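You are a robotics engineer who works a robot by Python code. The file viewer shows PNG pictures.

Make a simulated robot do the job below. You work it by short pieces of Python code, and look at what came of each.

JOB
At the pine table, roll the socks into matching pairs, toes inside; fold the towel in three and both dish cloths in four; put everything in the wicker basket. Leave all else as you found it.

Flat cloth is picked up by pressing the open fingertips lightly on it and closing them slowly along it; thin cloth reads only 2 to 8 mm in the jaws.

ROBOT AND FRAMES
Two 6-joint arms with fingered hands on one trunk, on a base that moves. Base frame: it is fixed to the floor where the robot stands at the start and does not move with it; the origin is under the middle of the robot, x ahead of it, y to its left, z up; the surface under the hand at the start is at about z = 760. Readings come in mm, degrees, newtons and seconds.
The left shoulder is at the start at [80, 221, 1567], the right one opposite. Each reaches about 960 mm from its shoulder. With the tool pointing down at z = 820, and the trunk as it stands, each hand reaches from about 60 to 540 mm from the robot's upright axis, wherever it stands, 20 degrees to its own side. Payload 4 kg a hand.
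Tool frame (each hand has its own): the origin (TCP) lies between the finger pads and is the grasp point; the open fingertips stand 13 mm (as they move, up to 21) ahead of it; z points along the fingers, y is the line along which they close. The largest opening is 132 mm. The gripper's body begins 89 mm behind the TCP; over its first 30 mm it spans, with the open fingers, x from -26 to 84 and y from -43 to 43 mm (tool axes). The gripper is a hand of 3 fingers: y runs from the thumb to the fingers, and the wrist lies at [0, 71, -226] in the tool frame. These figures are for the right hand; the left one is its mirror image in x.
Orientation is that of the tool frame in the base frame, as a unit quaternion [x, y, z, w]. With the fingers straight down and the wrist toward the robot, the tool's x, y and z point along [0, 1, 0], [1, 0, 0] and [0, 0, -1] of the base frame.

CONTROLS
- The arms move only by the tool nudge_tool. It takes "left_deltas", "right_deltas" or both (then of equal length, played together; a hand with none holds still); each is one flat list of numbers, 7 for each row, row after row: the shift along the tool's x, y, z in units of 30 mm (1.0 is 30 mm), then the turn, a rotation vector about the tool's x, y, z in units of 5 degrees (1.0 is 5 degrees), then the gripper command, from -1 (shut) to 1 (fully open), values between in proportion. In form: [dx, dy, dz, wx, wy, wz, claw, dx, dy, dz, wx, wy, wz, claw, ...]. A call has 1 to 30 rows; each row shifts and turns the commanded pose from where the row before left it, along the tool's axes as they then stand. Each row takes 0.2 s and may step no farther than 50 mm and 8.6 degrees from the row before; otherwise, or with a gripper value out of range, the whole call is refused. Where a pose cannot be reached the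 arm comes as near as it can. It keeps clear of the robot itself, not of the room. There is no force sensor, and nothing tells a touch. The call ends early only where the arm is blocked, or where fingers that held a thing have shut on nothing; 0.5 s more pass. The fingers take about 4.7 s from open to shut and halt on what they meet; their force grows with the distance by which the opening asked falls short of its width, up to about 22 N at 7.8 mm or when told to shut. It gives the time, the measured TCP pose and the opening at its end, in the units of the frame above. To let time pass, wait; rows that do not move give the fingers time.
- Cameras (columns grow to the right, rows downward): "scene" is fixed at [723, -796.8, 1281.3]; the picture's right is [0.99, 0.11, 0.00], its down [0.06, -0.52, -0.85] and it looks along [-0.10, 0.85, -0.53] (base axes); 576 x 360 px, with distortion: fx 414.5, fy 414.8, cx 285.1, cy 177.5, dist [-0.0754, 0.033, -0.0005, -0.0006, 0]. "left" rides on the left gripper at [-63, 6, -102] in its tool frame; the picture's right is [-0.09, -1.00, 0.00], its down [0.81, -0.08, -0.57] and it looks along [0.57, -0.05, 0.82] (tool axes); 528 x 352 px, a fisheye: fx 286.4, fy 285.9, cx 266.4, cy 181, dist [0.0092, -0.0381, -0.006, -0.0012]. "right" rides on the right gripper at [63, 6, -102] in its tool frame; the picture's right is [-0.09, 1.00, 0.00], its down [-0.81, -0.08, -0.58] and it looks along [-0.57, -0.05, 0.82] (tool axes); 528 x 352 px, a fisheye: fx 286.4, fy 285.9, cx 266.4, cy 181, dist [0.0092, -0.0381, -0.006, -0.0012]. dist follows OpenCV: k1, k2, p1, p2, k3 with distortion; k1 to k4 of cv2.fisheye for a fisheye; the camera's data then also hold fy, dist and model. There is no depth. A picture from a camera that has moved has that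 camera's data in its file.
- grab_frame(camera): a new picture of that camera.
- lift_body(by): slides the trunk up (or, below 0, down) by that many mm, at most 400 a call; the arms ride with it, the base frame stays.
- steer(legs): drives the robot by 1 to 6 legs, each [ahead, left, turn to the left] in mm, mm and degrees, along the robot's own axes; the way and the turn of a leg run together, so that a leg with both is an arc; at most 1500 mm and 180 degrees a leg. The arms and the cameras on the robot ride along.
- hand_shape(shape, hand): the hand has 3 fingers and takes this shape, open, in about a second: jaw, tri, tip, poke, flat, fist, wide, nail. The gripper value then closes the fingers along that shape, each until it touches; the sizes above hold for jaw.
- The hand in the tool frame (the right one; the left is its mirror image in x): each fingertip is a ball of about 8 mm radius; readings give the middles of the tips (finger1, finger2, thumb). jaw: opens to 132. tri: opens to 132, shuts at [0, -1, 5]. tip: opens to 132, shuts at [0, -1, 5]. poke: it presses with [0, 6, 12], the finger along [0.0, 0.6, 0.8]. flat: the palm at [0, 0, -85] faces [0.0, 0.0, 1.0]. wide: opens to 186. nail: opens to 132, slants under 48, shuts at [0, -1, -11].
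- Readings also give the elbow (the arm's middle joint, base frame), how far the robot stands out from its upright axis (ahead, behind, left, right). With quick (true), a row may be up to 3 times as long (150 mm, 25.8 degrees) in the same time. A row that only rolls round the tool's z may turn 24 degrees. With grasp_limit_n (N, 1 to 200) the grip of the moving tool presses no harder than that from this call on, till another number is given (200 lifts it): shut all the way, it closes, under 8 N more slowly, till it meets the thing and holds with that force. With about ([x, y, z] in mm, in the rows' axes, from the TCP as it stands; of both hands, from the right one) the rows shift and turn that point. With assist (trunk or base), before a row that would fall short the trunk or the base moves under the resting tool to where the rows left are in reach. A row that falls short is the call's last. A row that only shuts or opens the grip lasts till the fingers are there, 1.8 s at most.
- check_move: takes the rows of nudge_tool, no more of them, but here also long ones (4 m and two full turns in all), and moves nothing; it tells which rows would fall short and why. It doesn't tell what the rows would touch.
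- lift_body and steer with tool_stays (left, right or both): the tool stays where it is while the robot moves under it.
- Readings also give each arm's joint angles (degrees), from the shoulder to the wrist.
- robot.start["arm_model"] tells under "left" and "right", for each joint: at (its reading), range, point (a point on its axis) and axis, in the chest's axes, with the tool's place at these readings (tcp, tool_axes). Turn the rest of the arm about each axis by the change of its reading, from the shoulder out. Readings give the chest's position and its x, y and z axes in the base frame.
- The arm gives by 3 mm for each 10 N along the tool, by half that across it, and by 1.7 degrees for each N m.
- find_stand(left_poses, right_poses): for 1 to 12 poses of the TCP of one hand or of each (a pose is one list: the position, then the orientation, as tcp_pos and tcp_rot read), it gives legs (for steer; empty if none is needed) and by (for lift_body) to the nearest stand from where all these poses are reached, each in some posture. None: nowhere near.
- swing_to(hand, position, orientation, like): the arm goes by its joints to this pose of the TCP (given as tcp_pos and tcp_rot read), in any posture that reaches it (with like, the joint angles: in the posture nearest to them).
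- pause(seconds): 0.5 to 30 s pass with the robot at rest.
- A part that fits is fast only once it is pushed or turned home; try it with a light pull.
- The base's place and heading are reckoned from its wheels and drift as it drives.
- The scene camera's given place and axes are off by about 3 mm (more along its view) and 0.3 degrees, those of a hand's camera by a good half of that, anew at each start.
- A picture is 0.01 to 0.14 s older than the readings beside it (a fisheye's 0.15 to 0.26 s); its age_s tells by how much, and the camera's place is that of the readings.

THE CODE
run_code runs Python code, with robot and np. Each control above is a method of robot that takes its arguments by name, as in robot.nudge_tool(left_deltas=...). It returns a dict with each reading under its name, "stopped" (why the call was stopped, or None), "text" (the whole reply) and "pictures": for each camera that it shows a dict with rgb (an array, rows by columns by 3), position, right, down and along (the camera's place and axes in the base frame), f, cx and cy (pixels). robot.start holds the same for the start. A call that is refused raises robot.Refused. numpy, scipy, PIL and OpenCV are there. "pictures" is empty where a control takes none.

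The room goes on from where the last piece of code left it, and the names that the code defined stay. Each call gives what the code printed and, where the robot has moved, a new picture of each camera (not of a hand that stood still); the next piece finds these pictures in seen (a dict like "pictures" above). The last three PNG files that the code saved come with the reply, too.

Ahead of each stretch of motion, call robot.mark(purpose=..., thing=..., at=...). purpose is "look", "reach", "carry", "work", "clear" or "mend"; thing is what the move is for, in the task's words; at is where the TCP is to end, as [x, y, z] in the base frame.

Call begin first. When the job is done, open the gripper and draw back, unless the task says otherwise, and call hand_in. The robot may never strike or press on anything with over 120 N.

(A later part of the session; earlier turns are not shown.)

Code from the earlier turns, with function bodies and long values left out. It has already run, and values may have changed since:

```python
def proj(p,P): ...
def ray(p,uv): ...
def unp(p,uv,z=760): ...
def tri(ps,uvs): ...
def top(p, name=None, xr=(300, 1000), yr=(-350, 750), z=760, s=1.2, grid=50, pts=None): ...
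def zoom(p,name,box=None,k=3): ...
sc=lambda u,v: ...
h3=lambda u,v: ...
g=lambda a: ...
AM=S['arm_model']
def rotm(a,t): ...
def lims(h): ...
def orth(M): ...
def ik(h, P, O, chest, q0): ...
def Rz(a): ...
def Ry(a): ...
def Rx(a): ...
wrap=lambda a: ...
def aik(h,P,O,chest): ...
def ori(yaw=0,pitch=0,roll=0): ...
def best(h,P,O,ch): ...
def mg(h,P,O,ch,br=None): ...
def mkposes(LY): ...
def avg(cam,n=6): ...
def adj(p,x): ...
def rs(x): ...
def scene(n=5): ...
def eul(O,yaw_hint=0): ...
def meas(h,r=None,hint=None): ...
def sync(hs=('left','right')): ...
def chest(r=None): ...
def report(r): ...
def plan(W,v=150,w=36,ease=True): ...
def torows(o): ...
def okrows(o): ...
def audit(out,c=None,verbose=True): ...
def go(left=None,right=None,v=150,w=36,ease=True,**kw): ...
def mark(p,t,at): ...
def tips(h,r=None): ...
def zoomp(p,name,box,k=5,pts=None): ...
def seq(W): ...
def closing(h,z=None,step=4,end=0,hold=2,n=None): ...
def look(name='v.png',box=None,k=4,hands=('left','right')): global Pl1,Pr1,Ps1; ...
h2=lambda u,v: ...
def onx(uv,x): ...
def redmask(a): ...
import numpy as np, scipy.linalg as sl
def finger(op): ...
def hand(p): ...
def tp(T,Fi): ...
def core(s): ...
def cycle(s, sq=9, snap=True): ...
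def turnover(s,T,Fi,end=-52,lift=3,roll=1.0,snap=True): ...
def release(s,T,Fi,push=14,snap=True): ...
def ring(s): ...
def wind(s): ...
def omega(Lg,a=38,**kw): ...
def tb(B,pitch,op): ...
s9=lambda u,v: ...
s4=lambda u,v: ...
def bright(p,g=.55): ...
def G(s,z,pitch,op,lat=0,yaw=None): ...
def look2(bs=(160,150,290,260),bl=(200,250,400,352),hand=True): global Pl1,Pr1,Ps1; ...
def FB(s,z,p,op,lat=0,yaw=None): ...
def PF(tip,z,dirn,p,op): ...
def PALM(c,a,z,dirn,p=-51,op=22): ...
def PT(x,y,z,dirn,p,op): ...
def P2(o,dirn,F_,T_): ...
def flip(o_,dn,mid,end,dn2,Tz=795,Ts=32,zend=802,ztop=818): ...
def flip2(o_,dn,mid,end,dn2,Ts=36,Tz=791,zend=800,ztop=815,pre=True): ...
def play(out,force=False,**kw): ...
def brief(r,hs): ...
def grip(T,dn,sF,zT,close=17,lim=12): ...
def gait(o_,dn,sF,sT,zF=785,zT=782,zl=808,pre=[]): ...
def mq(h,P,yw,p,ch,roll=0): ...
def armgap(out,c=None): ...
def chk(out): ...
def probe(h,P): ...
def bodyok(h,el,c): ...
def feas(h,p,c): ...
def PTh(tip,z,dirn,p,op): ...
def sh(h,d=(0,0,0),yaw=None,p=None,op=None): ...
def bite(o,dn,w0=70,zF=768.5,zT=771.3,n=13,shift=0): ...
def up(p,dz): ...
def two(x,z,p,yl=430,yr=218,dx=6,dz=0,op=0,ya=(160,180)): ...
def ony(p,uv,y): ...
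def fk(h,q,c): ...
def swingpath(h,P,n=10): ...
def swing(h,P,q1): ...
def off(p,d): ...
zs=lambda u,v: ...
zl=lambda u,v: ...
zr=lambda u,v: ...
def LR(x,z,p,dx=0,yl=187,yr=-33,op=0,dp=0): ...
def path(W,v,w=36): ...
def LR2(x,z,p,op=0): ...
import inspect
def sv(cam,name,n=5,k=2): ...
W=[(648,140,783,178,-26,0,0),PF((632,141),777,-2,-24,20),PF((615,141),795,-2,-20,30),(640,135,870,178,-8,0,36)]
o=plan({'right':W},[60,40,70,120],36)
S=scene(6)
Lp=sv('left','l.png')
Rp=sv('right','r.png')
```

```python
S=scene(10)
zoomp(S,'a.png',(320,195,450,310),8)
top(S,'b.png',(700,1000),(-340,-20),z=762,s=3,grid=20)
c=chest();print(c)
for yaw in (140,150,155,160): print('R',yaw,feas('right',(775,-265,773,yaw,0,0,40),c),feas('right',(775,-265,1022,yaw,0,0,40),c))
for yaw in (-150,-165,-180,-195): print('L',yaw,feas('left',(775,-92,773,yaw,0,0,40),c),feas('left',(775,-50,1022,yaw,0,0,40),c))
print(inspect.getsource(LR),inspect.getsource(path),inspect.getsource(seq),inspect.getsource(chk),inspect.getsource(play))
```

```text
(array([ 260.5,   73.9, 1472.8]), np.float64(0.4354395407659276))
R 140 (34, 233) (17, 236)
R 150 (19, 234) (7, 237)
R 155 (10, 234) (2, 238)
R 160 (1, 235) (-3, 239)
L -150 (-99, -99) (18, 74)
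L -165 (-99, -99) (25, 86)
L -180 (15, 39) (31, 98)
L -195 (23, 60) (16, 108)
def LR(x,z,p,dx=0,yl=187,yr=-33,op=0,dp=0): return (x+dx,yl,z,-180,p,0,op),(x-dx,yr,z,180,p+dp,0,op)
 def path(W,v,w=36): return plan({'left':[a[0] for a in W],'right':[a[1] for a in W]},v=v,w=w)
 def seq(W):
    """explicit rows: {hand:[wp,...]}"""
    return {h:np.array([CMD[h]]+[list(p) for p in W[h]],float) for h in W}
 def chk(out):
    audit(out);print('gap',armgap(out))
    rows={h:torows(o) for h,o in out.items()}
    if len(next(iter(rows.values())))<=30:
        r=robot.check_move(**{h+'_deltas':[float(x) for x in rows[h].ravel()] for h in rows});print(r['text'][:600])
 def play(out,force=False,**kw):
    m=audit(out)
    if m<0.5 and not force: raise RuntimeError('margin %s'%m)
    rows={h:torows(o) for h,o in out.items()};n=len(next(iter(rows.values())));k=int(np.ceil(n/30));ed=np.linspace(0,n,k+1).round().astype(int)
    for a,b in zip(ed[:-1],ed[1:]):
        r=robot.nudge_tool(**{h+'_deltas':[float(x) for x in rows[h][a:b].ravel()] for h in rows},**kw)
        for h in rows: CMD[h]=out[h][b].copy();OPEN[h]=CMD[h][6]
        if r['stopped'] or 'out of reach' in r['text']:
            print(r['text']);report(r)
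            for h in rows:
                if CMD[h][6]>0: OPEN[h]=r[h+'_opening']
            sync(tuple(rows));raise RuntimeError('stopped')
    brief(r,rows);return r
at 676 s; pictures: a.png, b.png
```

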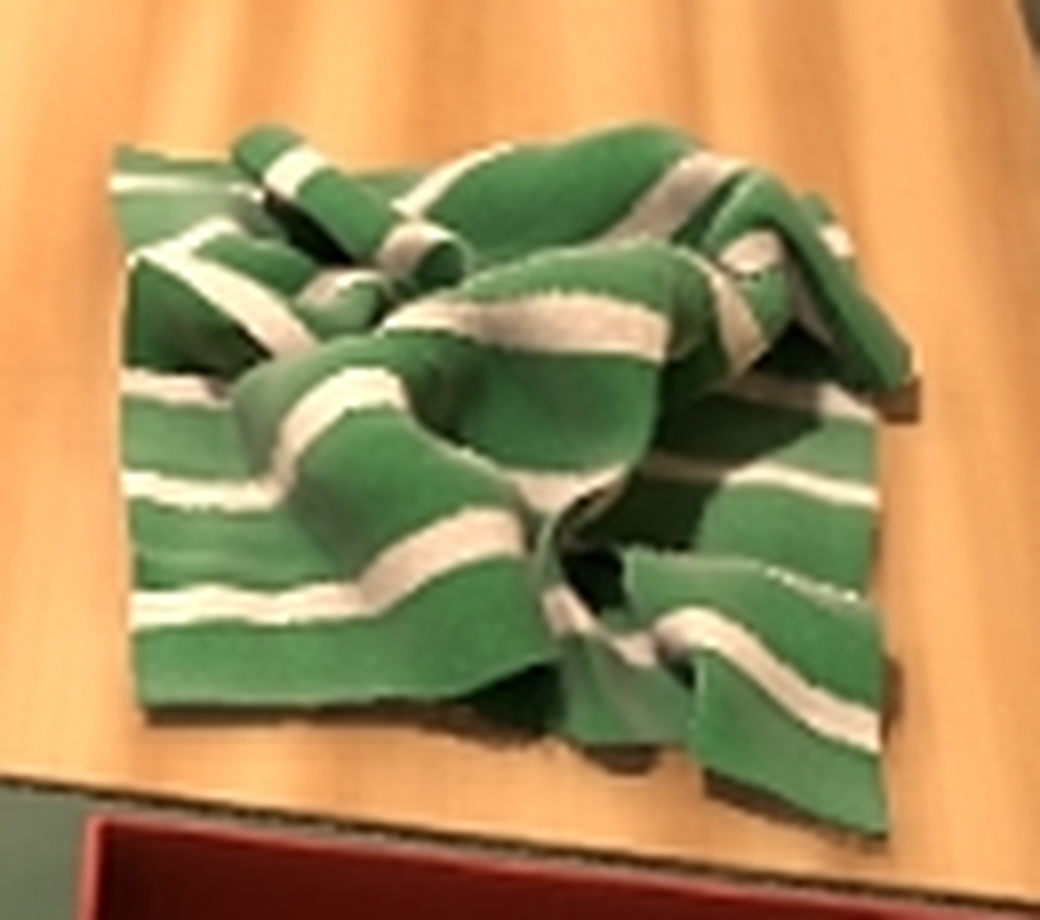

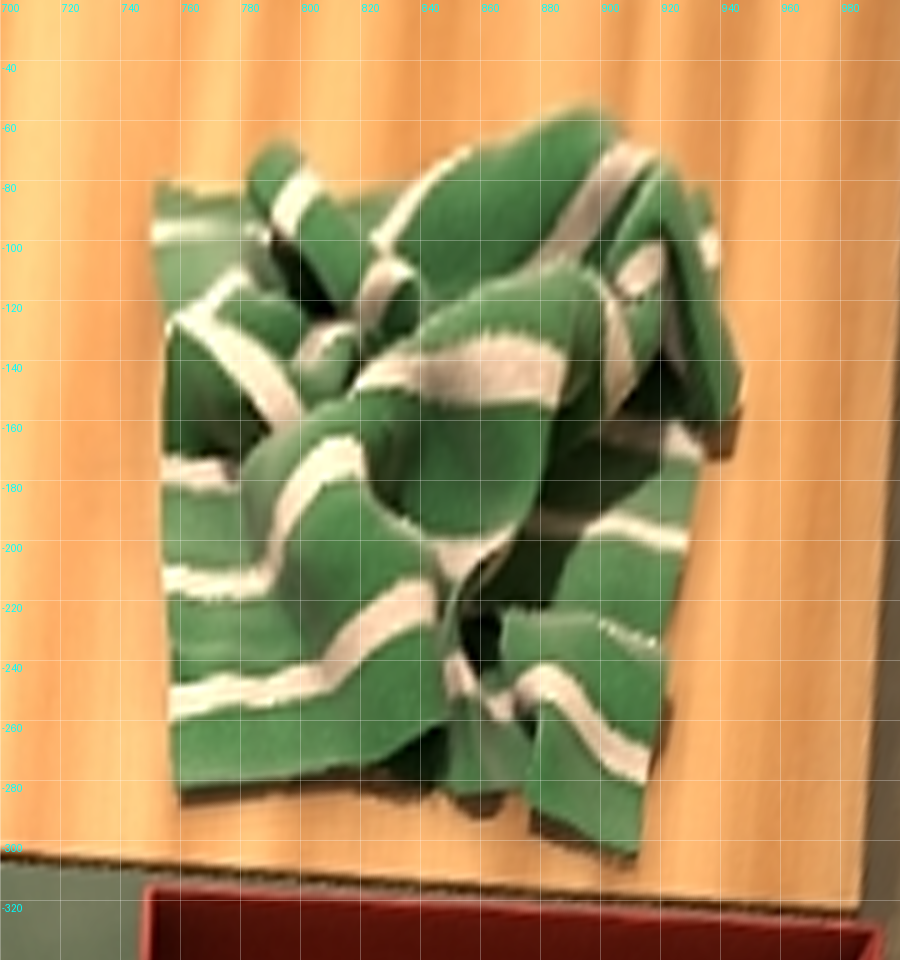

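```python
WL=[(660,200,915,-172,0,0,38),(730,0,890,-185,0,0,40),(770,-85,845,-188,0,0,40)]
WR=[(690,10,885,168,-3,0,38),(755,-185,870,158,0,0,40),(782,-255,835,155,0,0,40)]
o=plan({'left':WL,'right':WR},v=170,w=36)
chk(o)
```

```text
Traceback (most recent call last):
  File "code239", line 4, in <module>
    chk(o)
    ~~~^^^
  File "code147", line 18, in chk
    audit(out);print('gap',armgap(out))
    ~~~~~^^^^^
  File "code10", line 73, in audit
    s=aik(h,p[:3],ori(*p[3:6]),c)
  File "code7", line 18, in aik
    sh=Z['pt'][1];w=p+o@WR[h]-sh
                        ~~^^^
TypeError: list indices must be integers or slices, not str
at 676 s; pictures: none, as the robot has not moved
```

```python
import linecache
WR={}
for h in ('left','right'):
    m=AM[h];O_=orth(np.array(m['tool_axes']).T);w_=np.array(m['point'][5]);WR[h]=O_.T@(w_-np.array(m['tcp']))
print(WR)
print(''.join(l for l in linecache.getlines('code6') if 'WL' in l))
wl=[(660,200,915,-172,0,0,38),(730,0,890,-185,0,0,40),(770,-85,845,-188,0,0,40)]
wr=[(690,10,885,168,-3,0,38),(755,-185,870,158,0,0,40),(782,-255,835,155,0,0,40)]
o=plan({'left':wl,'right':wr},v=170,w=36)
chk(o)
```

```text
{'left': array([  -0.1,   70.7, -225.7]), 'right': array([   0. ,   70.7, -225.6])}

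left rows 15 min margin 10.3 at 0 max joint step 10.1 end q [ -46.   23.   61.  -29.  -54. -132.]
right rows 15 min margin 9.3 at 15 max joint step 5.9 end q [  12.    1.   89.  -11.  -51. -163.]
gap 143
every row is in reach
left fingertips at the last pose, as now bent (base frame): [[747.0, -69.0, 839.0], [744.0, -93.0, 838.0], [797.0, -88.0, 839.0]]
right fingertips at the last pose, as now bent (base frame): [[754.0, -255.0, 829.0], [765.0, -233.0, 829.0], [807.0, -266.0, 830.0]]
at 676 s; pictures: scene
```

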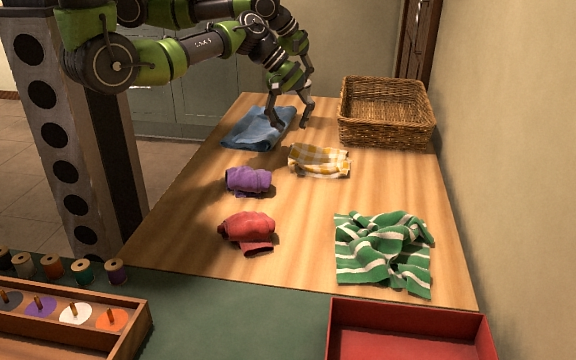

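```python
wl=[(660,215,915,-174,0,0,38),(735,15,890,-190,0,0,40),(775,-85,840,-200,0,0,40)]
wr=[(690,0,885,168,-3,0,38),(755,-190,870,158,0,0,40),(782,-255,835,155,0,0,40)]
o=plan({'left':wl,'right':wr},v=170,w=36)
print(armgap(o))
mark('reach','green dish cloth',(782,-255,835))
play(o)
Lp=sv('left','l.png'); Rp=sv('right','r.png')
top(bright(Lp),'a.png',(720,900),(-200,-40),z=762,s=5,grid=20)
```

```text
159
left rows 16 min margin 10.3 at 0 max joint step 9.4 end q [ -44.   23.   61.  -21.  -47. -147.]
right rows 16 min margin 9.3 at 16 max joint step 5.7 end q [  12.    1.   89.  -11.  -51. -163.]
t 680.2 left [ 775.4  -84.9  838.5 -199.7    0.    -0.2] err [ 0.4  0.1 -1.5  0.3  0.  -0.2] open 37.2
t 680.2 right [ 782.5 -254.9  833.2  154.9    0.1   -0.1] err [ 0.5  0.1 -1.8 -0.1  0.1 -0.1] open 38.7
at 680 s; pictures: scene, right, left, l.png, r.png, a.png
```

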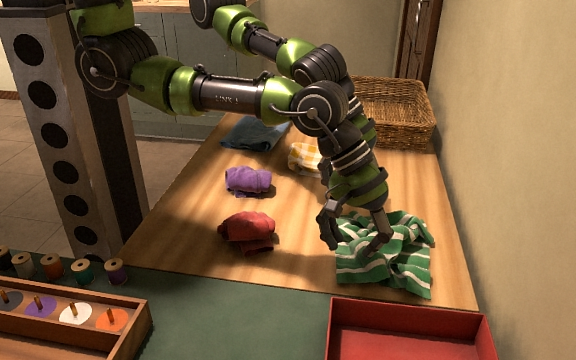

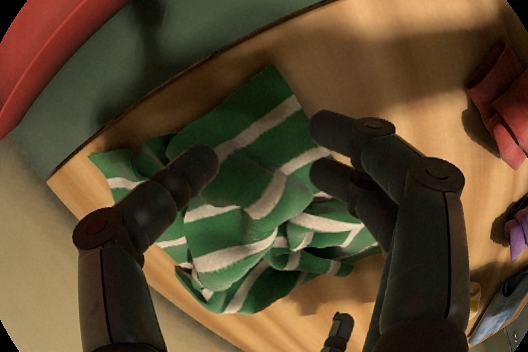

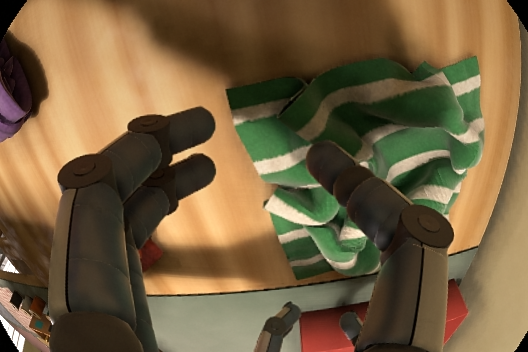

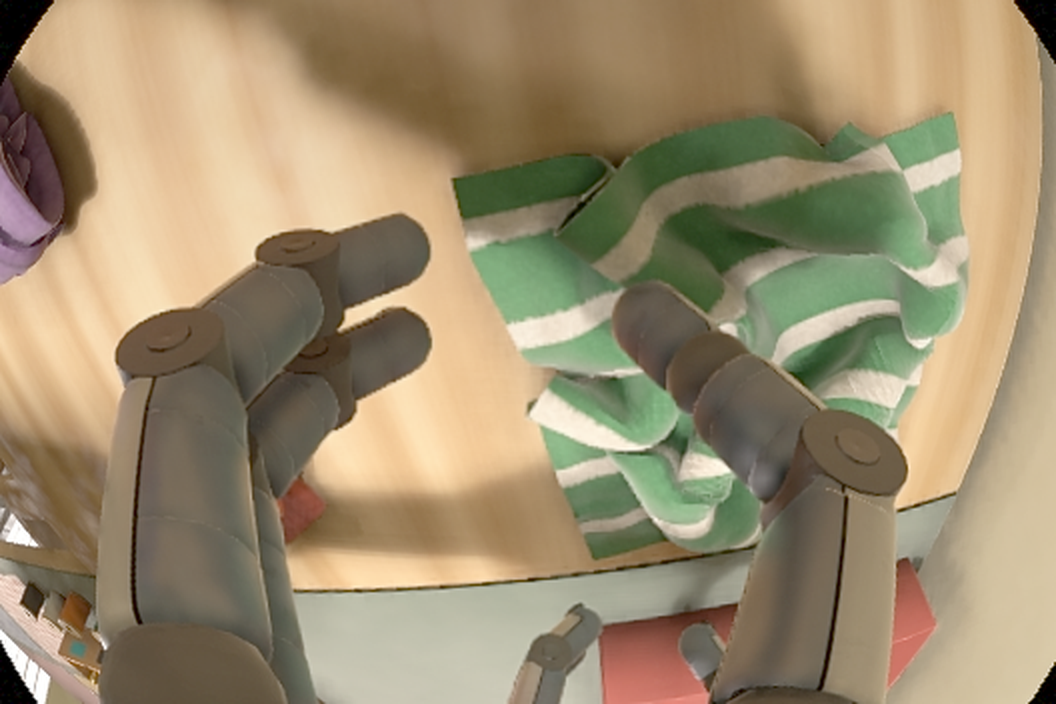

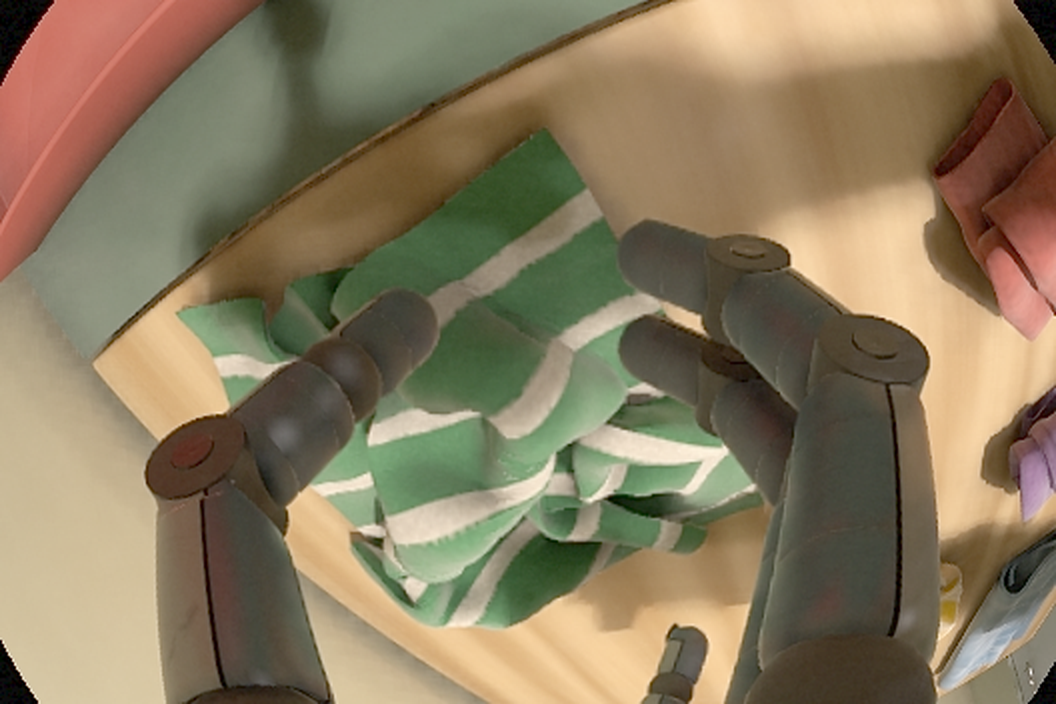

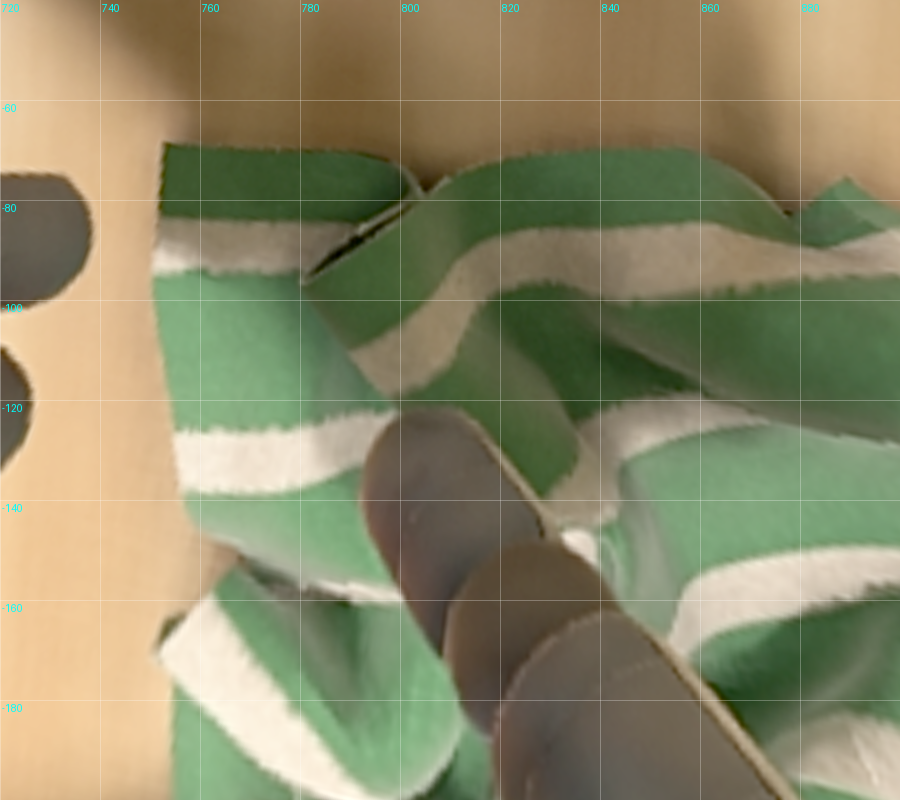

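```python
print('pleat tip',tri([Lp,Rp],[(278.5,116),(352,268)]), tri([Lp,S],[(278.5,116),(320+238/8,195+150/8)]))
print('stripe on pleat crest',tri([Lp,Rp],[(300,135),(331,272)]), tri([Lp,S],[(300,135),(320+275/8,195+175/8)]))
print('right corner',tri([Lp,Rp],[(297,280),(272.5,64)]),unp(Rp,(272.5,64),762))
top(bright(Rp),'a.png',(720,900),(-320,-160),z=762,s=5,grid=20)
zoomp(bright(Lp),'b.png',(210,60,370,200),6)
```

```text
pleat tip (array([784.9, -89.6, 779.2]), [array([ 4.4, -0.3]), array([ 2.8, -0.8])]) (array([782.8, -92.6, 770.6]), [array([ 1.6, -0.2]), array([-0.5, -0.1])])
stripe on pleat crest (array([ 798.3, -103.5,  784.9]), [array([9.9, 0. ]), array([ 6.4, -2.2])]) (array([ 792.5, -107.4,  774.1]), [array([ 0.1, -0. ]), array([-0., -0.])])
right corner (array([ 762.2, -276.4,  763.9]), [array([ 2.3, -0.1]), array([ 3.9, -1.5])]) [[ 764.8 -276.4  762. ]]
at 680 s; pictures: a.png, b.png
```

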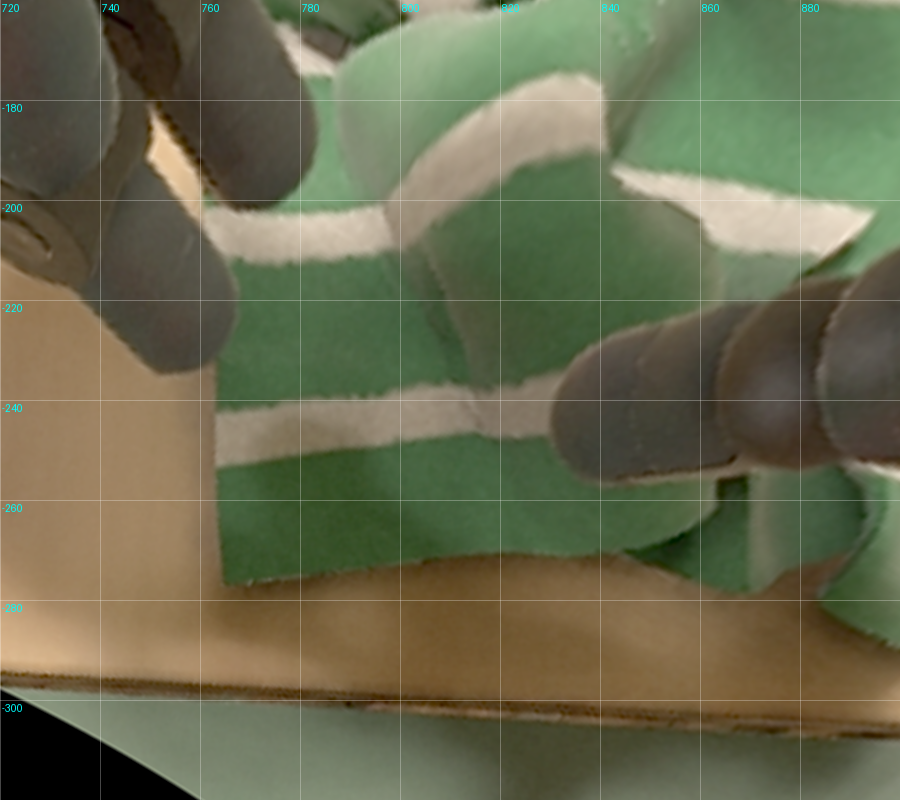

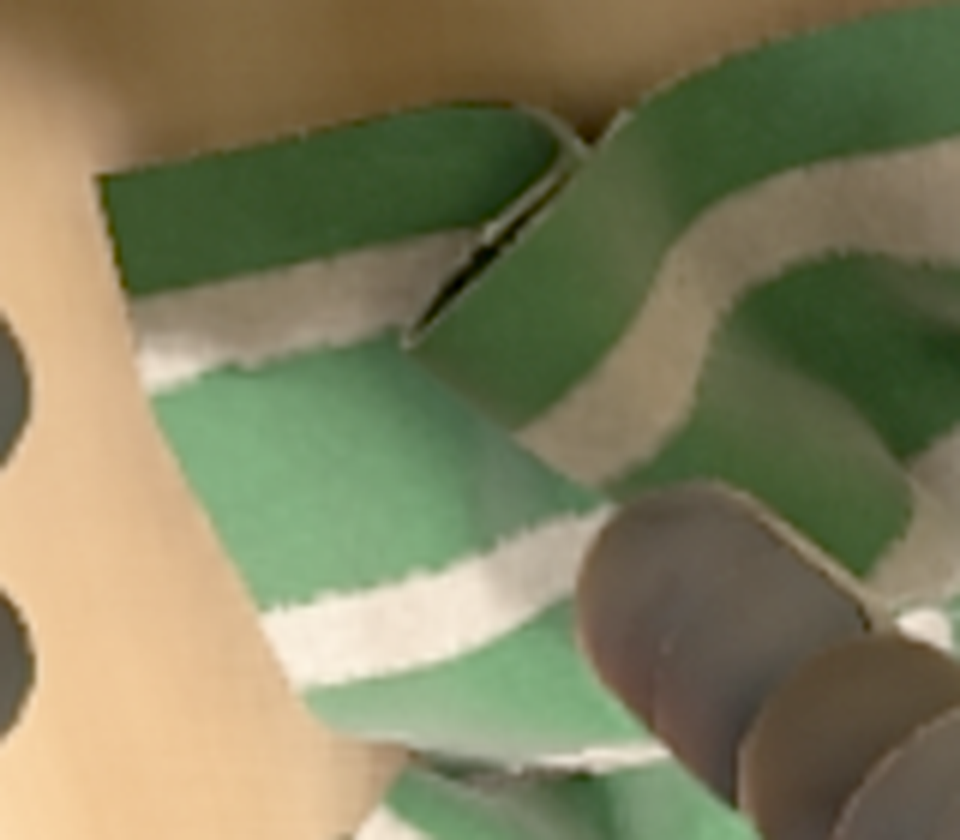

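```python
oL=(761,-91); dL=-380; oR=(798,-249); dR=-25
wl=[P2(oL,dL,(-2,800),(19,803)),P2(oL,dL,(0,776),(18,777.5)),P2(oL,dL,(0,768.4),(18,770))]
wr=[P2(oR,dR,(-28,810),(28,810)),P2(oR,dR,(-28,788),(28,788)),P2(oR,dR,(-28,775),(28,775))]
o=plan({'left':wl,'right':wr},v=[80,60,30],w=36)
print(armgap(o)); print(np.round(wl,1))
mark('reach','green dish cloth',wl[-1][:3])
play(o)
wl=[P2(oL,dL,(-10,768.4),(20,771.5)),P2(oL,dL,(-34,768.4),(23,772.5))]
wr=[P2(oR,dR,(-28,772),(28,771.5)),P2(oR,dR,(-28,768.6),(28,767.3))]
o=plan({'left':wl,'right':wr},v=30,w=20)
print(armgap(o))
mark('work','green dish cloth',wl[-1][:3])
play(o)
Lp=sv('left','l.png'); Rp=sv('right','r.png');print(tips('left'),tips('right'))
```

```text
150
[[ 768.3  -93.7  806.3 -200.    -8.1    0.     5.2]
 [ 769.1  -93.9  781.5 -200.    -4.8    0.     2.1]
 [ 769.1  -93.9  774.  -200.    -5.1    0.     2.1]]
left rows 12 min margin 24.4 at 0 max joint step 5.8 end q [ -46.   24.   45.  -35.  -32. -130.]
right rows 12 min margin 9.6 at 0 max joint step 2.6 end q [  10.    5.   75.  -14.  -41. -158.]
t 683.2 left [ 770.   -93.6  774.6 -199.9   -4.8   -0. ] err [ 0.9  0.3  0.6  0.1  0.3 -0. ] open 0.0
t 683.2 right [ 798.6 -247.7  778.2  154.9    0.1   -0.1] err [ 0.6  1.3 -1.6 -0.1  0.1 -0.1] open 38.7
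150
left rows 9 min margin 33.0 at 0 max joint step 1.0 end q [ -47.   22.   50.  -33.  -35. -133.]
right rows 9 min margin 14.1 at 9 max joint step 0.4 end q [  11.    6.   73.  -14.  -41. -158.]
t 685.6 left [ 756.1  -88.5  776.9 -200.    -3.8    0.1] err [ 0.6  0.5  1.7 -0.   0.3  0.1] open 41.1
t 685.6 right [ 799.5 -248.3  775.8  154.8    0.6   -0.5] err [ 1.4  0.7  3.1 -0.2 -0.7 -0.5] open 39.0
[[733.4 -66.9 770.6]
 [723.8 -88.8 769.5]
 [783.4 -98.5 774.8]] [[ 770.1 -247.7  770.9]
 [ 778.9 -225.2  771.1]
 [ 824.7 -260.4  771.8]]
at 686 s; pictures: scene, right, left, l.png, r.png
```

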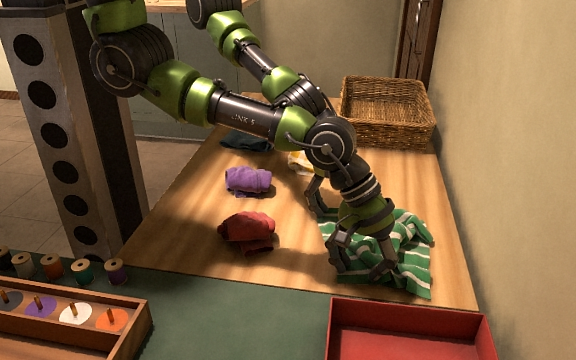

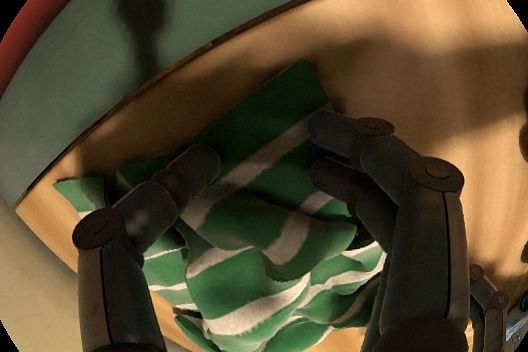

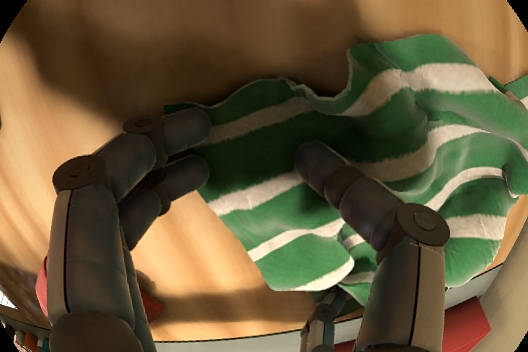

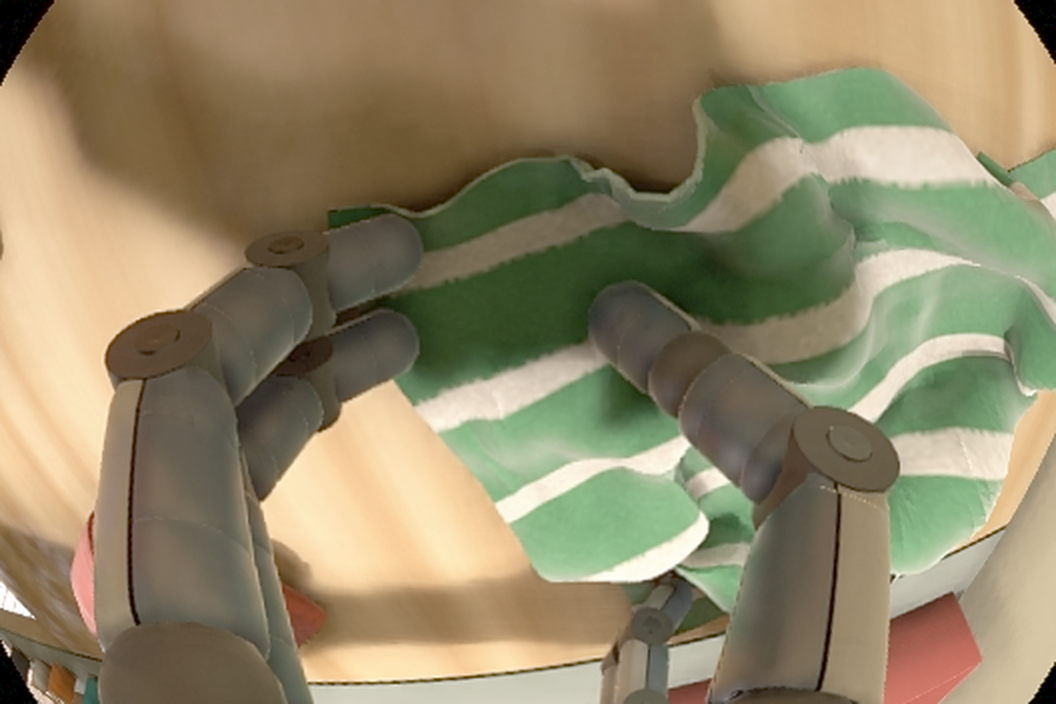

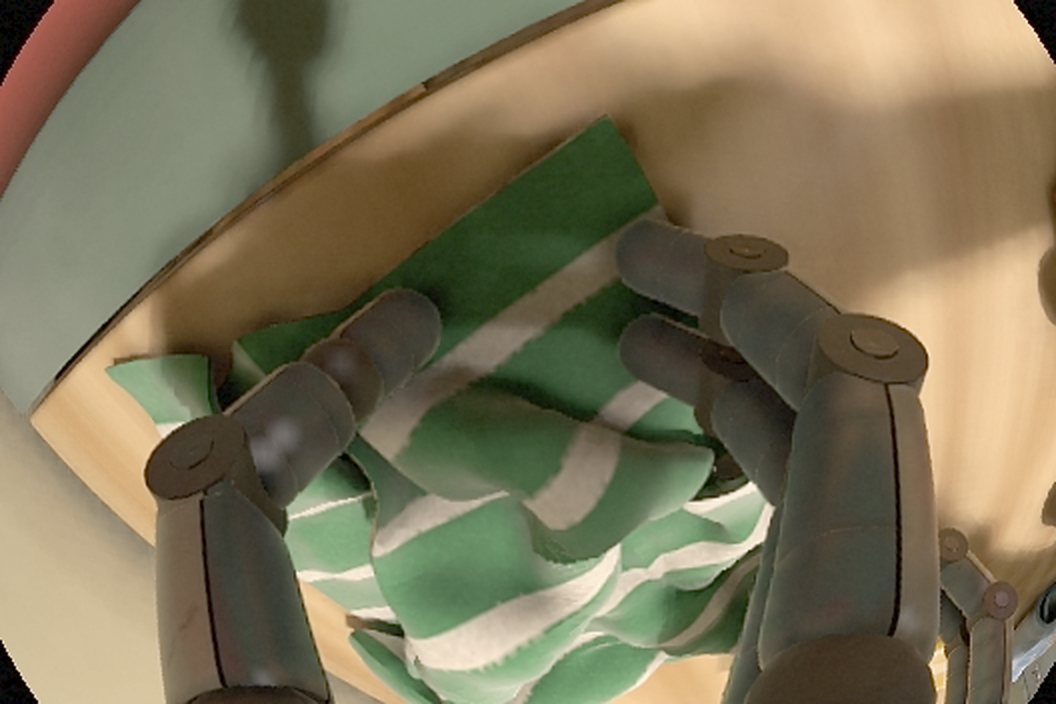

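```python
oL2=np.array(oL)+(-5.5)*np.array([np.cos(np.radians(dL)),np.sin(np.radians(dL))])
BL=bite(oL2,dL,57,zF=768.6,zT=767.5); BR=bite(oR,dR,56,zF=769.5,zT=768.4)
mark('work','green dish cloth',BR[-1][:3])
play(seq({'left':BL+[BL[-1]]*2,'right':BR+[BR[-1]]*2}))
go(left=[up(BL[-1],40)],right=[up(BR[-1],40)],v=70)
Lp=sv('left','l.png'); Rp=sv('right','r.png')
```

```text
left rows 16 min margin 30.0 at 10 max joint step 6.1 end q [ -45.   27.   42.  -26.  -37. -139.]
right rows 16 min margin 13.5 at 11 max joint step 0.4 end q [  11.    7.   72.  -13.  -42. -159.]
t 689.3 left [ 756.5  -88.1  772.6 -200.     2.5   -0.2] err [ 0.5  1.1 -0.2 -0.   0.4 -0.2] open 6.8
t 689.3 right [ 797.9 -247.7  773.2  154.8    2.1   -0.5] err [-0.3  1.4 -0.5 -0.2  0.  -0.5] open 5.2
left rows 4 min margin 27.4 at 4 max joint step 4.6 end q [ -45.   23.   56.  -21.  -46. -145.]
right rows 4 min margin 11.3 at 4 max joint step 3.0 end q [  11.    5.   81.  -12.  -49. -161.]
t 690.6 left [ 756.1  -88.3  811.5 -200.     2.5   -0.2] err [ 0.1  0.9 -1.3 -0.   0.4 -0.2] open 6.8
t 690.6 right [ 798.8 -248.2  812.6  154.8    2.1   -0.5] err [ 0.6  0.9 -1.1 -0.2  0.  -0.5] open 5.2
at 691 s; pictures: scene, right, left, l.png, r.png
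```

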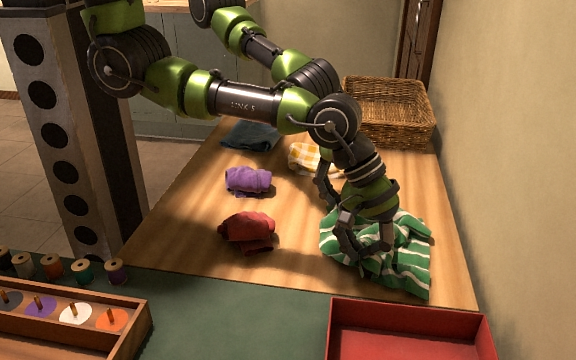

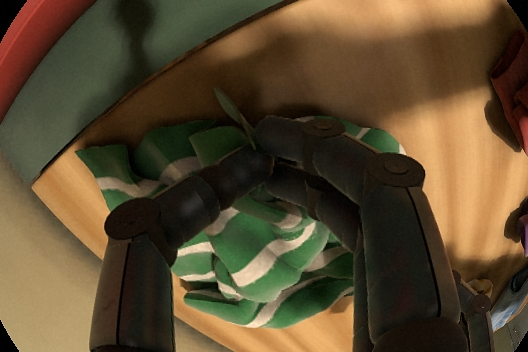

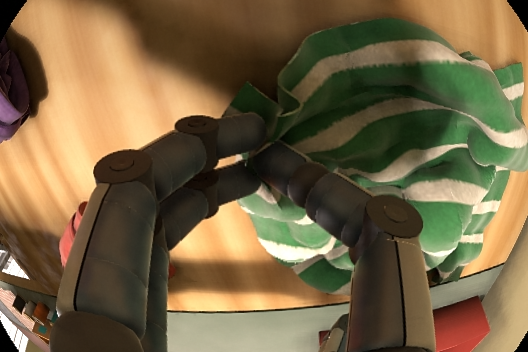

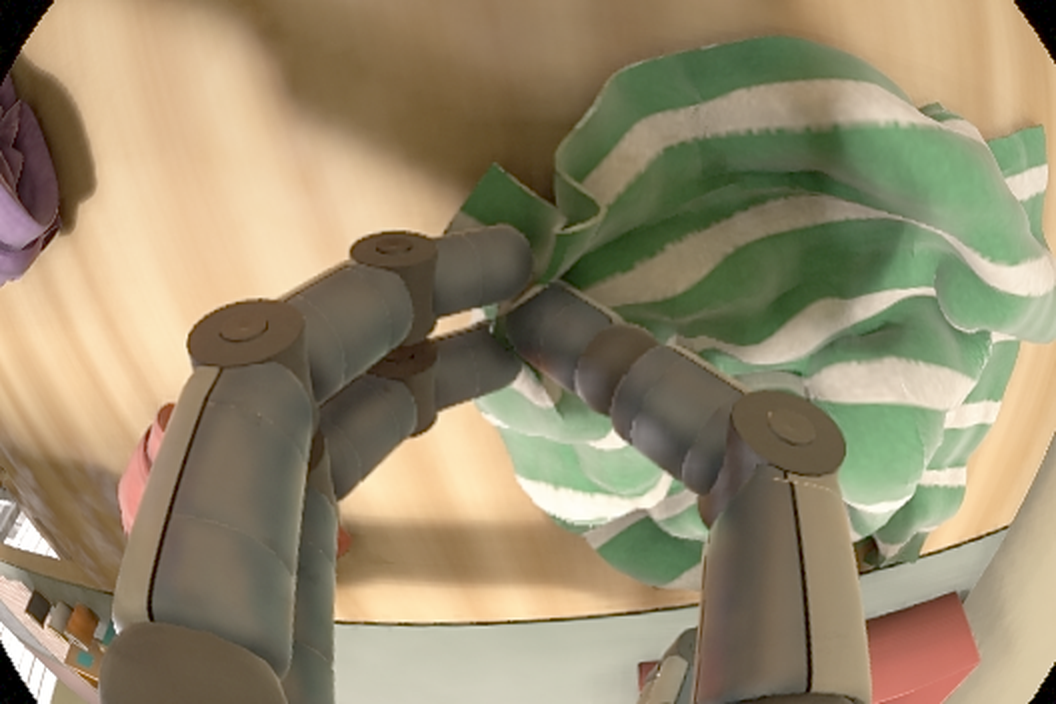

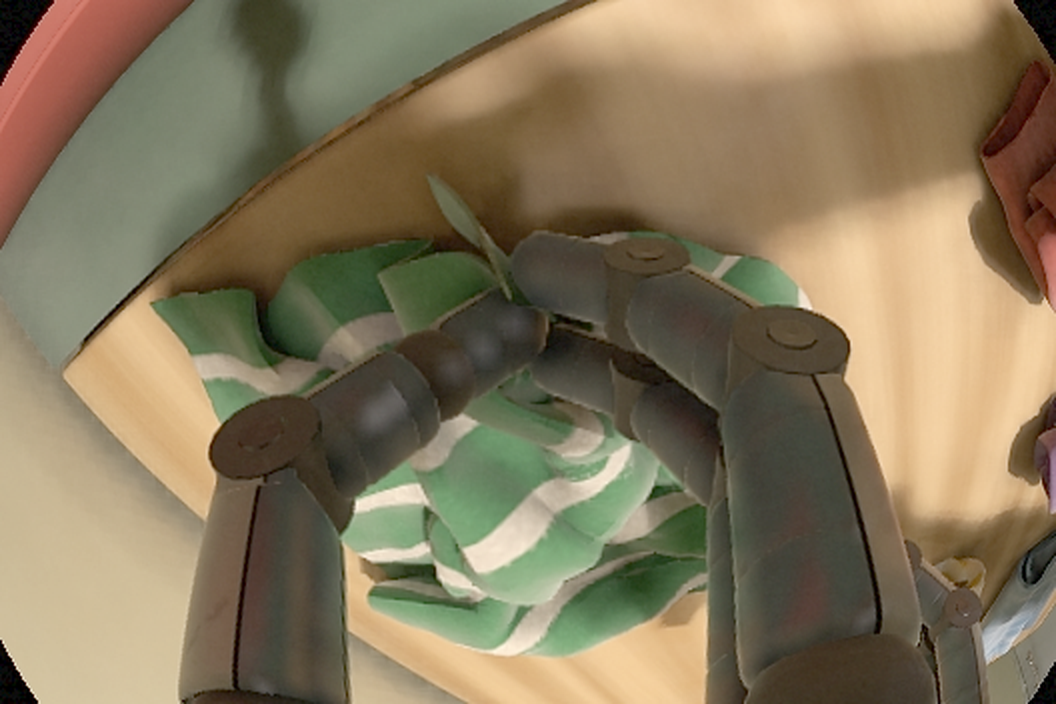

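```python
c=chest()
for x,z,p in [(850,950,-5),(900,1030,-10),(925,1030,-20),(925,1005,-20),(850,940,-20),(760,850,-18),(690,795,-10)]:
    print(x,z,p,[(yw,feas('left',(x+6,25,z,yw,p,0,0),c)) for yw in(-195,-185)],[(yw,feas('right',(x-6,-190,z,yw,p,0,0),c)) for yw in (162,168,174)])
```

```text
850 950 -5 [(-195, (8, 143)), (-185, (21, 137))] [(162, (9, 224)), (168, (2, 226)), (174, (-6, 228))]
900 1030 -10 [(-195, (5, 132)), (-185, (17, 124))] [(162, (8, 224)), (168, (1, 227)), (174, (-6, 231))]
925 1030 -20 [(-195, (6, 140)), (-185, (21, 130))] [(162, (12, 221)), (168, (4, 225)), (174, (-5, 229))]
925 1005 -20 [(-195, (8, 142)), (-185, (23, 132))] [(162, (14, 221)), (168, (5, 225)), (174, (-5, 228))]
850 940 -20 [(-195, (16, 167)), (-185, (33, 158))] [(162, (18, 56)), (168, (7, 57)), (174, (-5, 58))]
760 850 -18 [(-195, (34, 32)), (-185, (49, 188))] [(162, (27, 56)), (168, (11, 50)), (174, (-7, 46))]
690 795 -10 [(-195, (39, 43)), (-185, (53, 35))] [(162, (23, 30)), (168, (7, 26)), (174, (-6, 21))]
at 691 s; pictures: none, as the robot has not moved
```

```python
wl=[(815,-35,900,-193,-5,0,0),(880,10,985,-188,-14,0,0),(924,25,1030,-186,-20,0,0)]
wr=[(825,-225,900,158,-5,0,0),(876,-198,985,163,-14,0,0),(914,-190,1030,167,-20,0,0)]
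o=plan({'left':wl,'right':wr},v=130,w=36)
print(armgap(o))
mark('work','green dish cloth',wr[-1][:3])
play(o)
S=scene(6); zoomp(bright(S),'a.png',(320,40,500,280),4)
Lp=sv('left','l.png'); Rp=sv('right','r.png')
```

```text
147
left rows 13 min margin 19.8 at 13 max joint step 5.1 end q [ -30.   22.   87.  -25.  -54. -152.]
right rows 13 min margin 5.2 at 13 max joint step 3.5 end q [   2.   11.  104.  -13.  -55. -167.]
t 693.7 left [ 925.2   25.8 1028.3 -185.7  -19.8   -0.1] err [ 1.2  0.8 -1.7  0.3  0.2 -0.1] open 6.8
t 693.7 right [ 914.4 -190.  1028.7  166.7  -20.1   -0.4] err [ 0.4 -0.  -1.3 -0.3 -0.1 -0.4] open 4.7
at 696 s; pictures: scene, right, left, a.png, l.png, r.png
```

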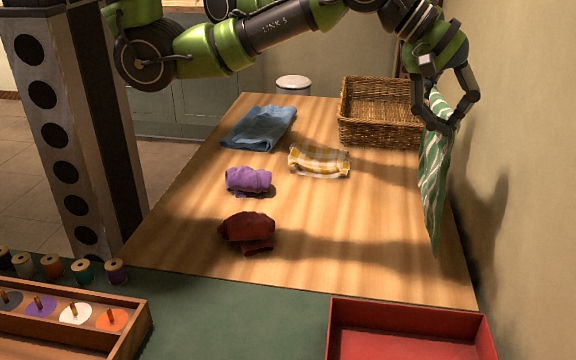

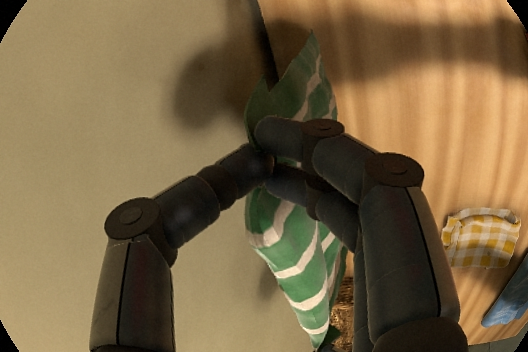

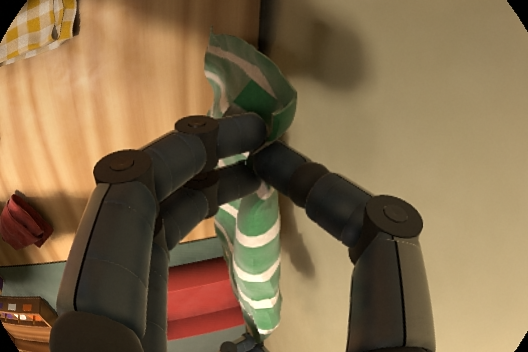

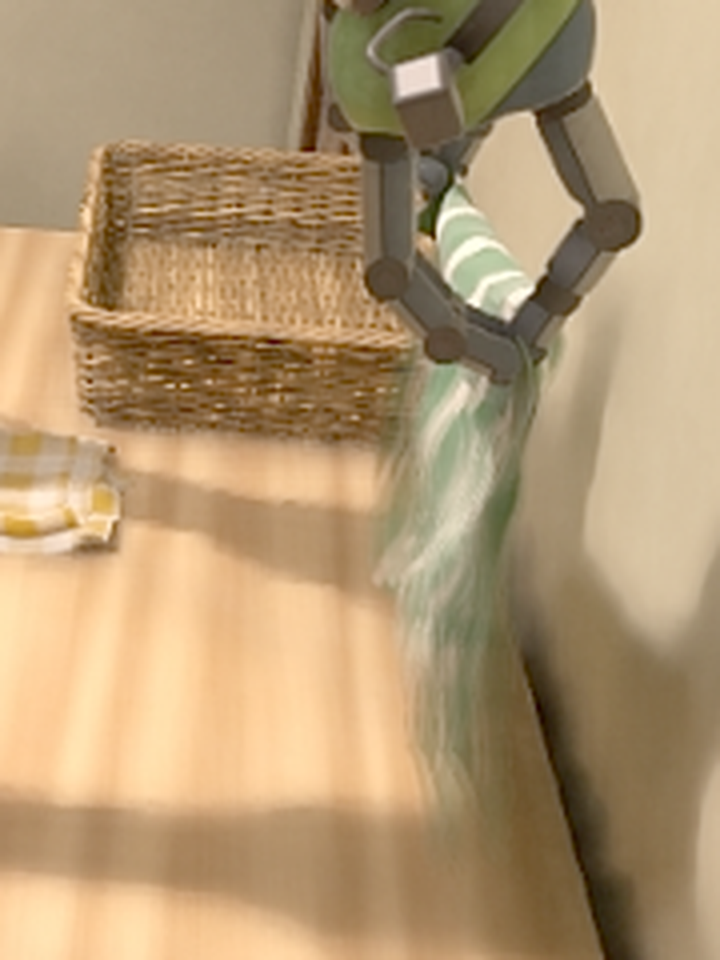

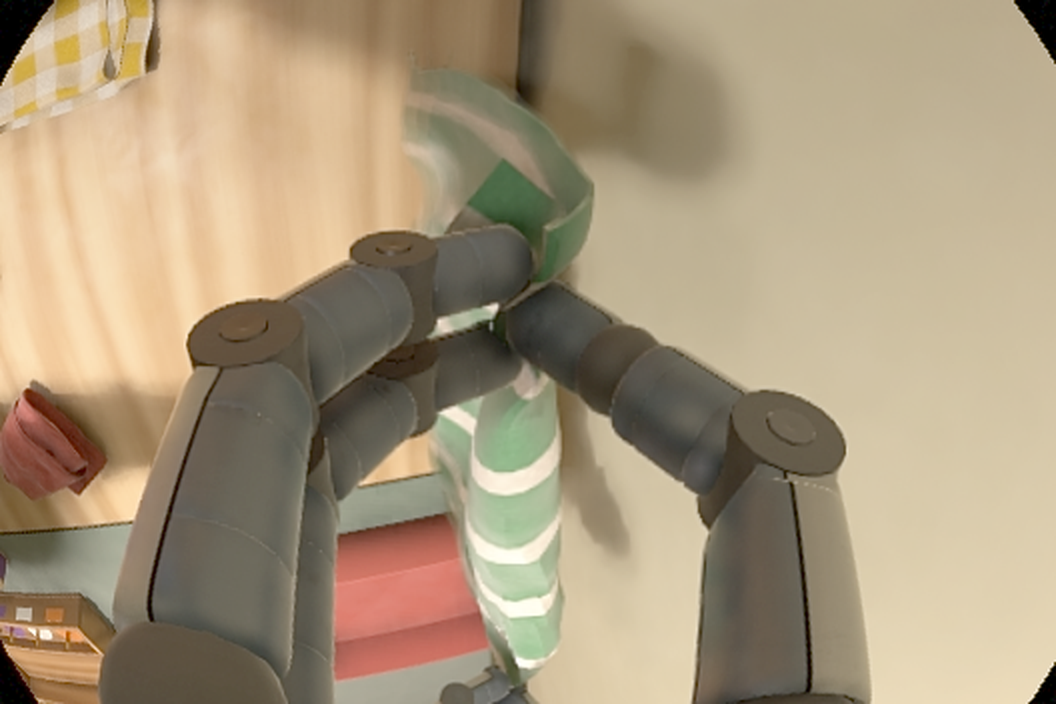

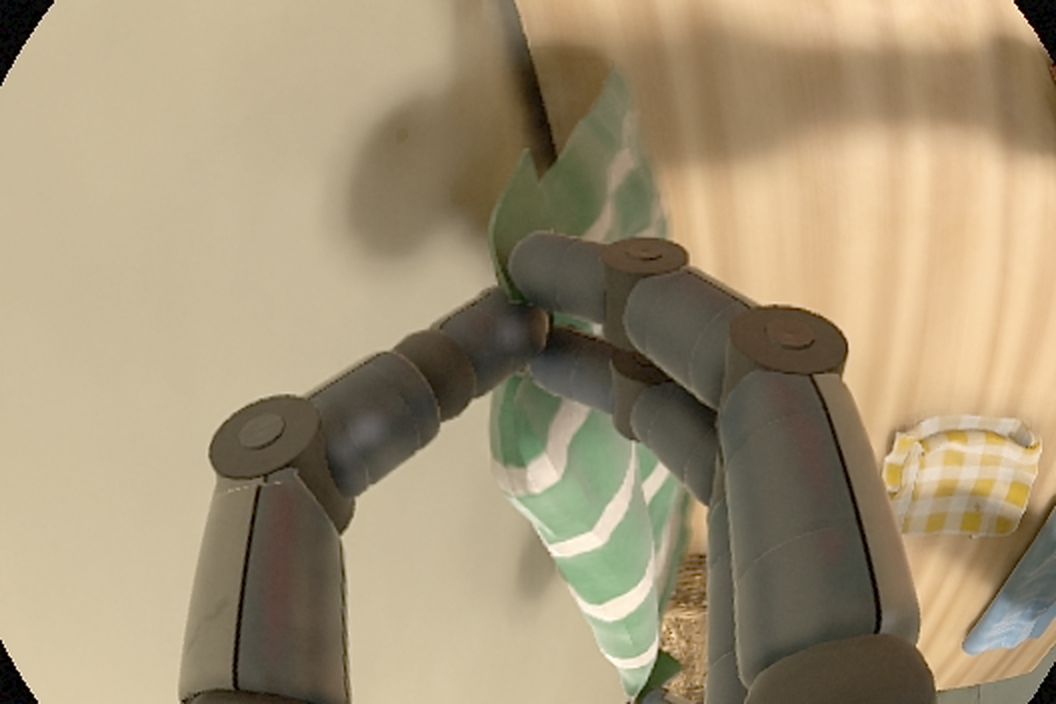

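```python
import time; time.sleep(2.5)
S=scene(4); zoomp(bright(S),'a.png',(380,70,480,270),5)
Lp=sv('left','l.png',3); Rp=sv('right','r.png',3)
```

```text
at 696 s; pictures: a.png, l.png, r.png
```

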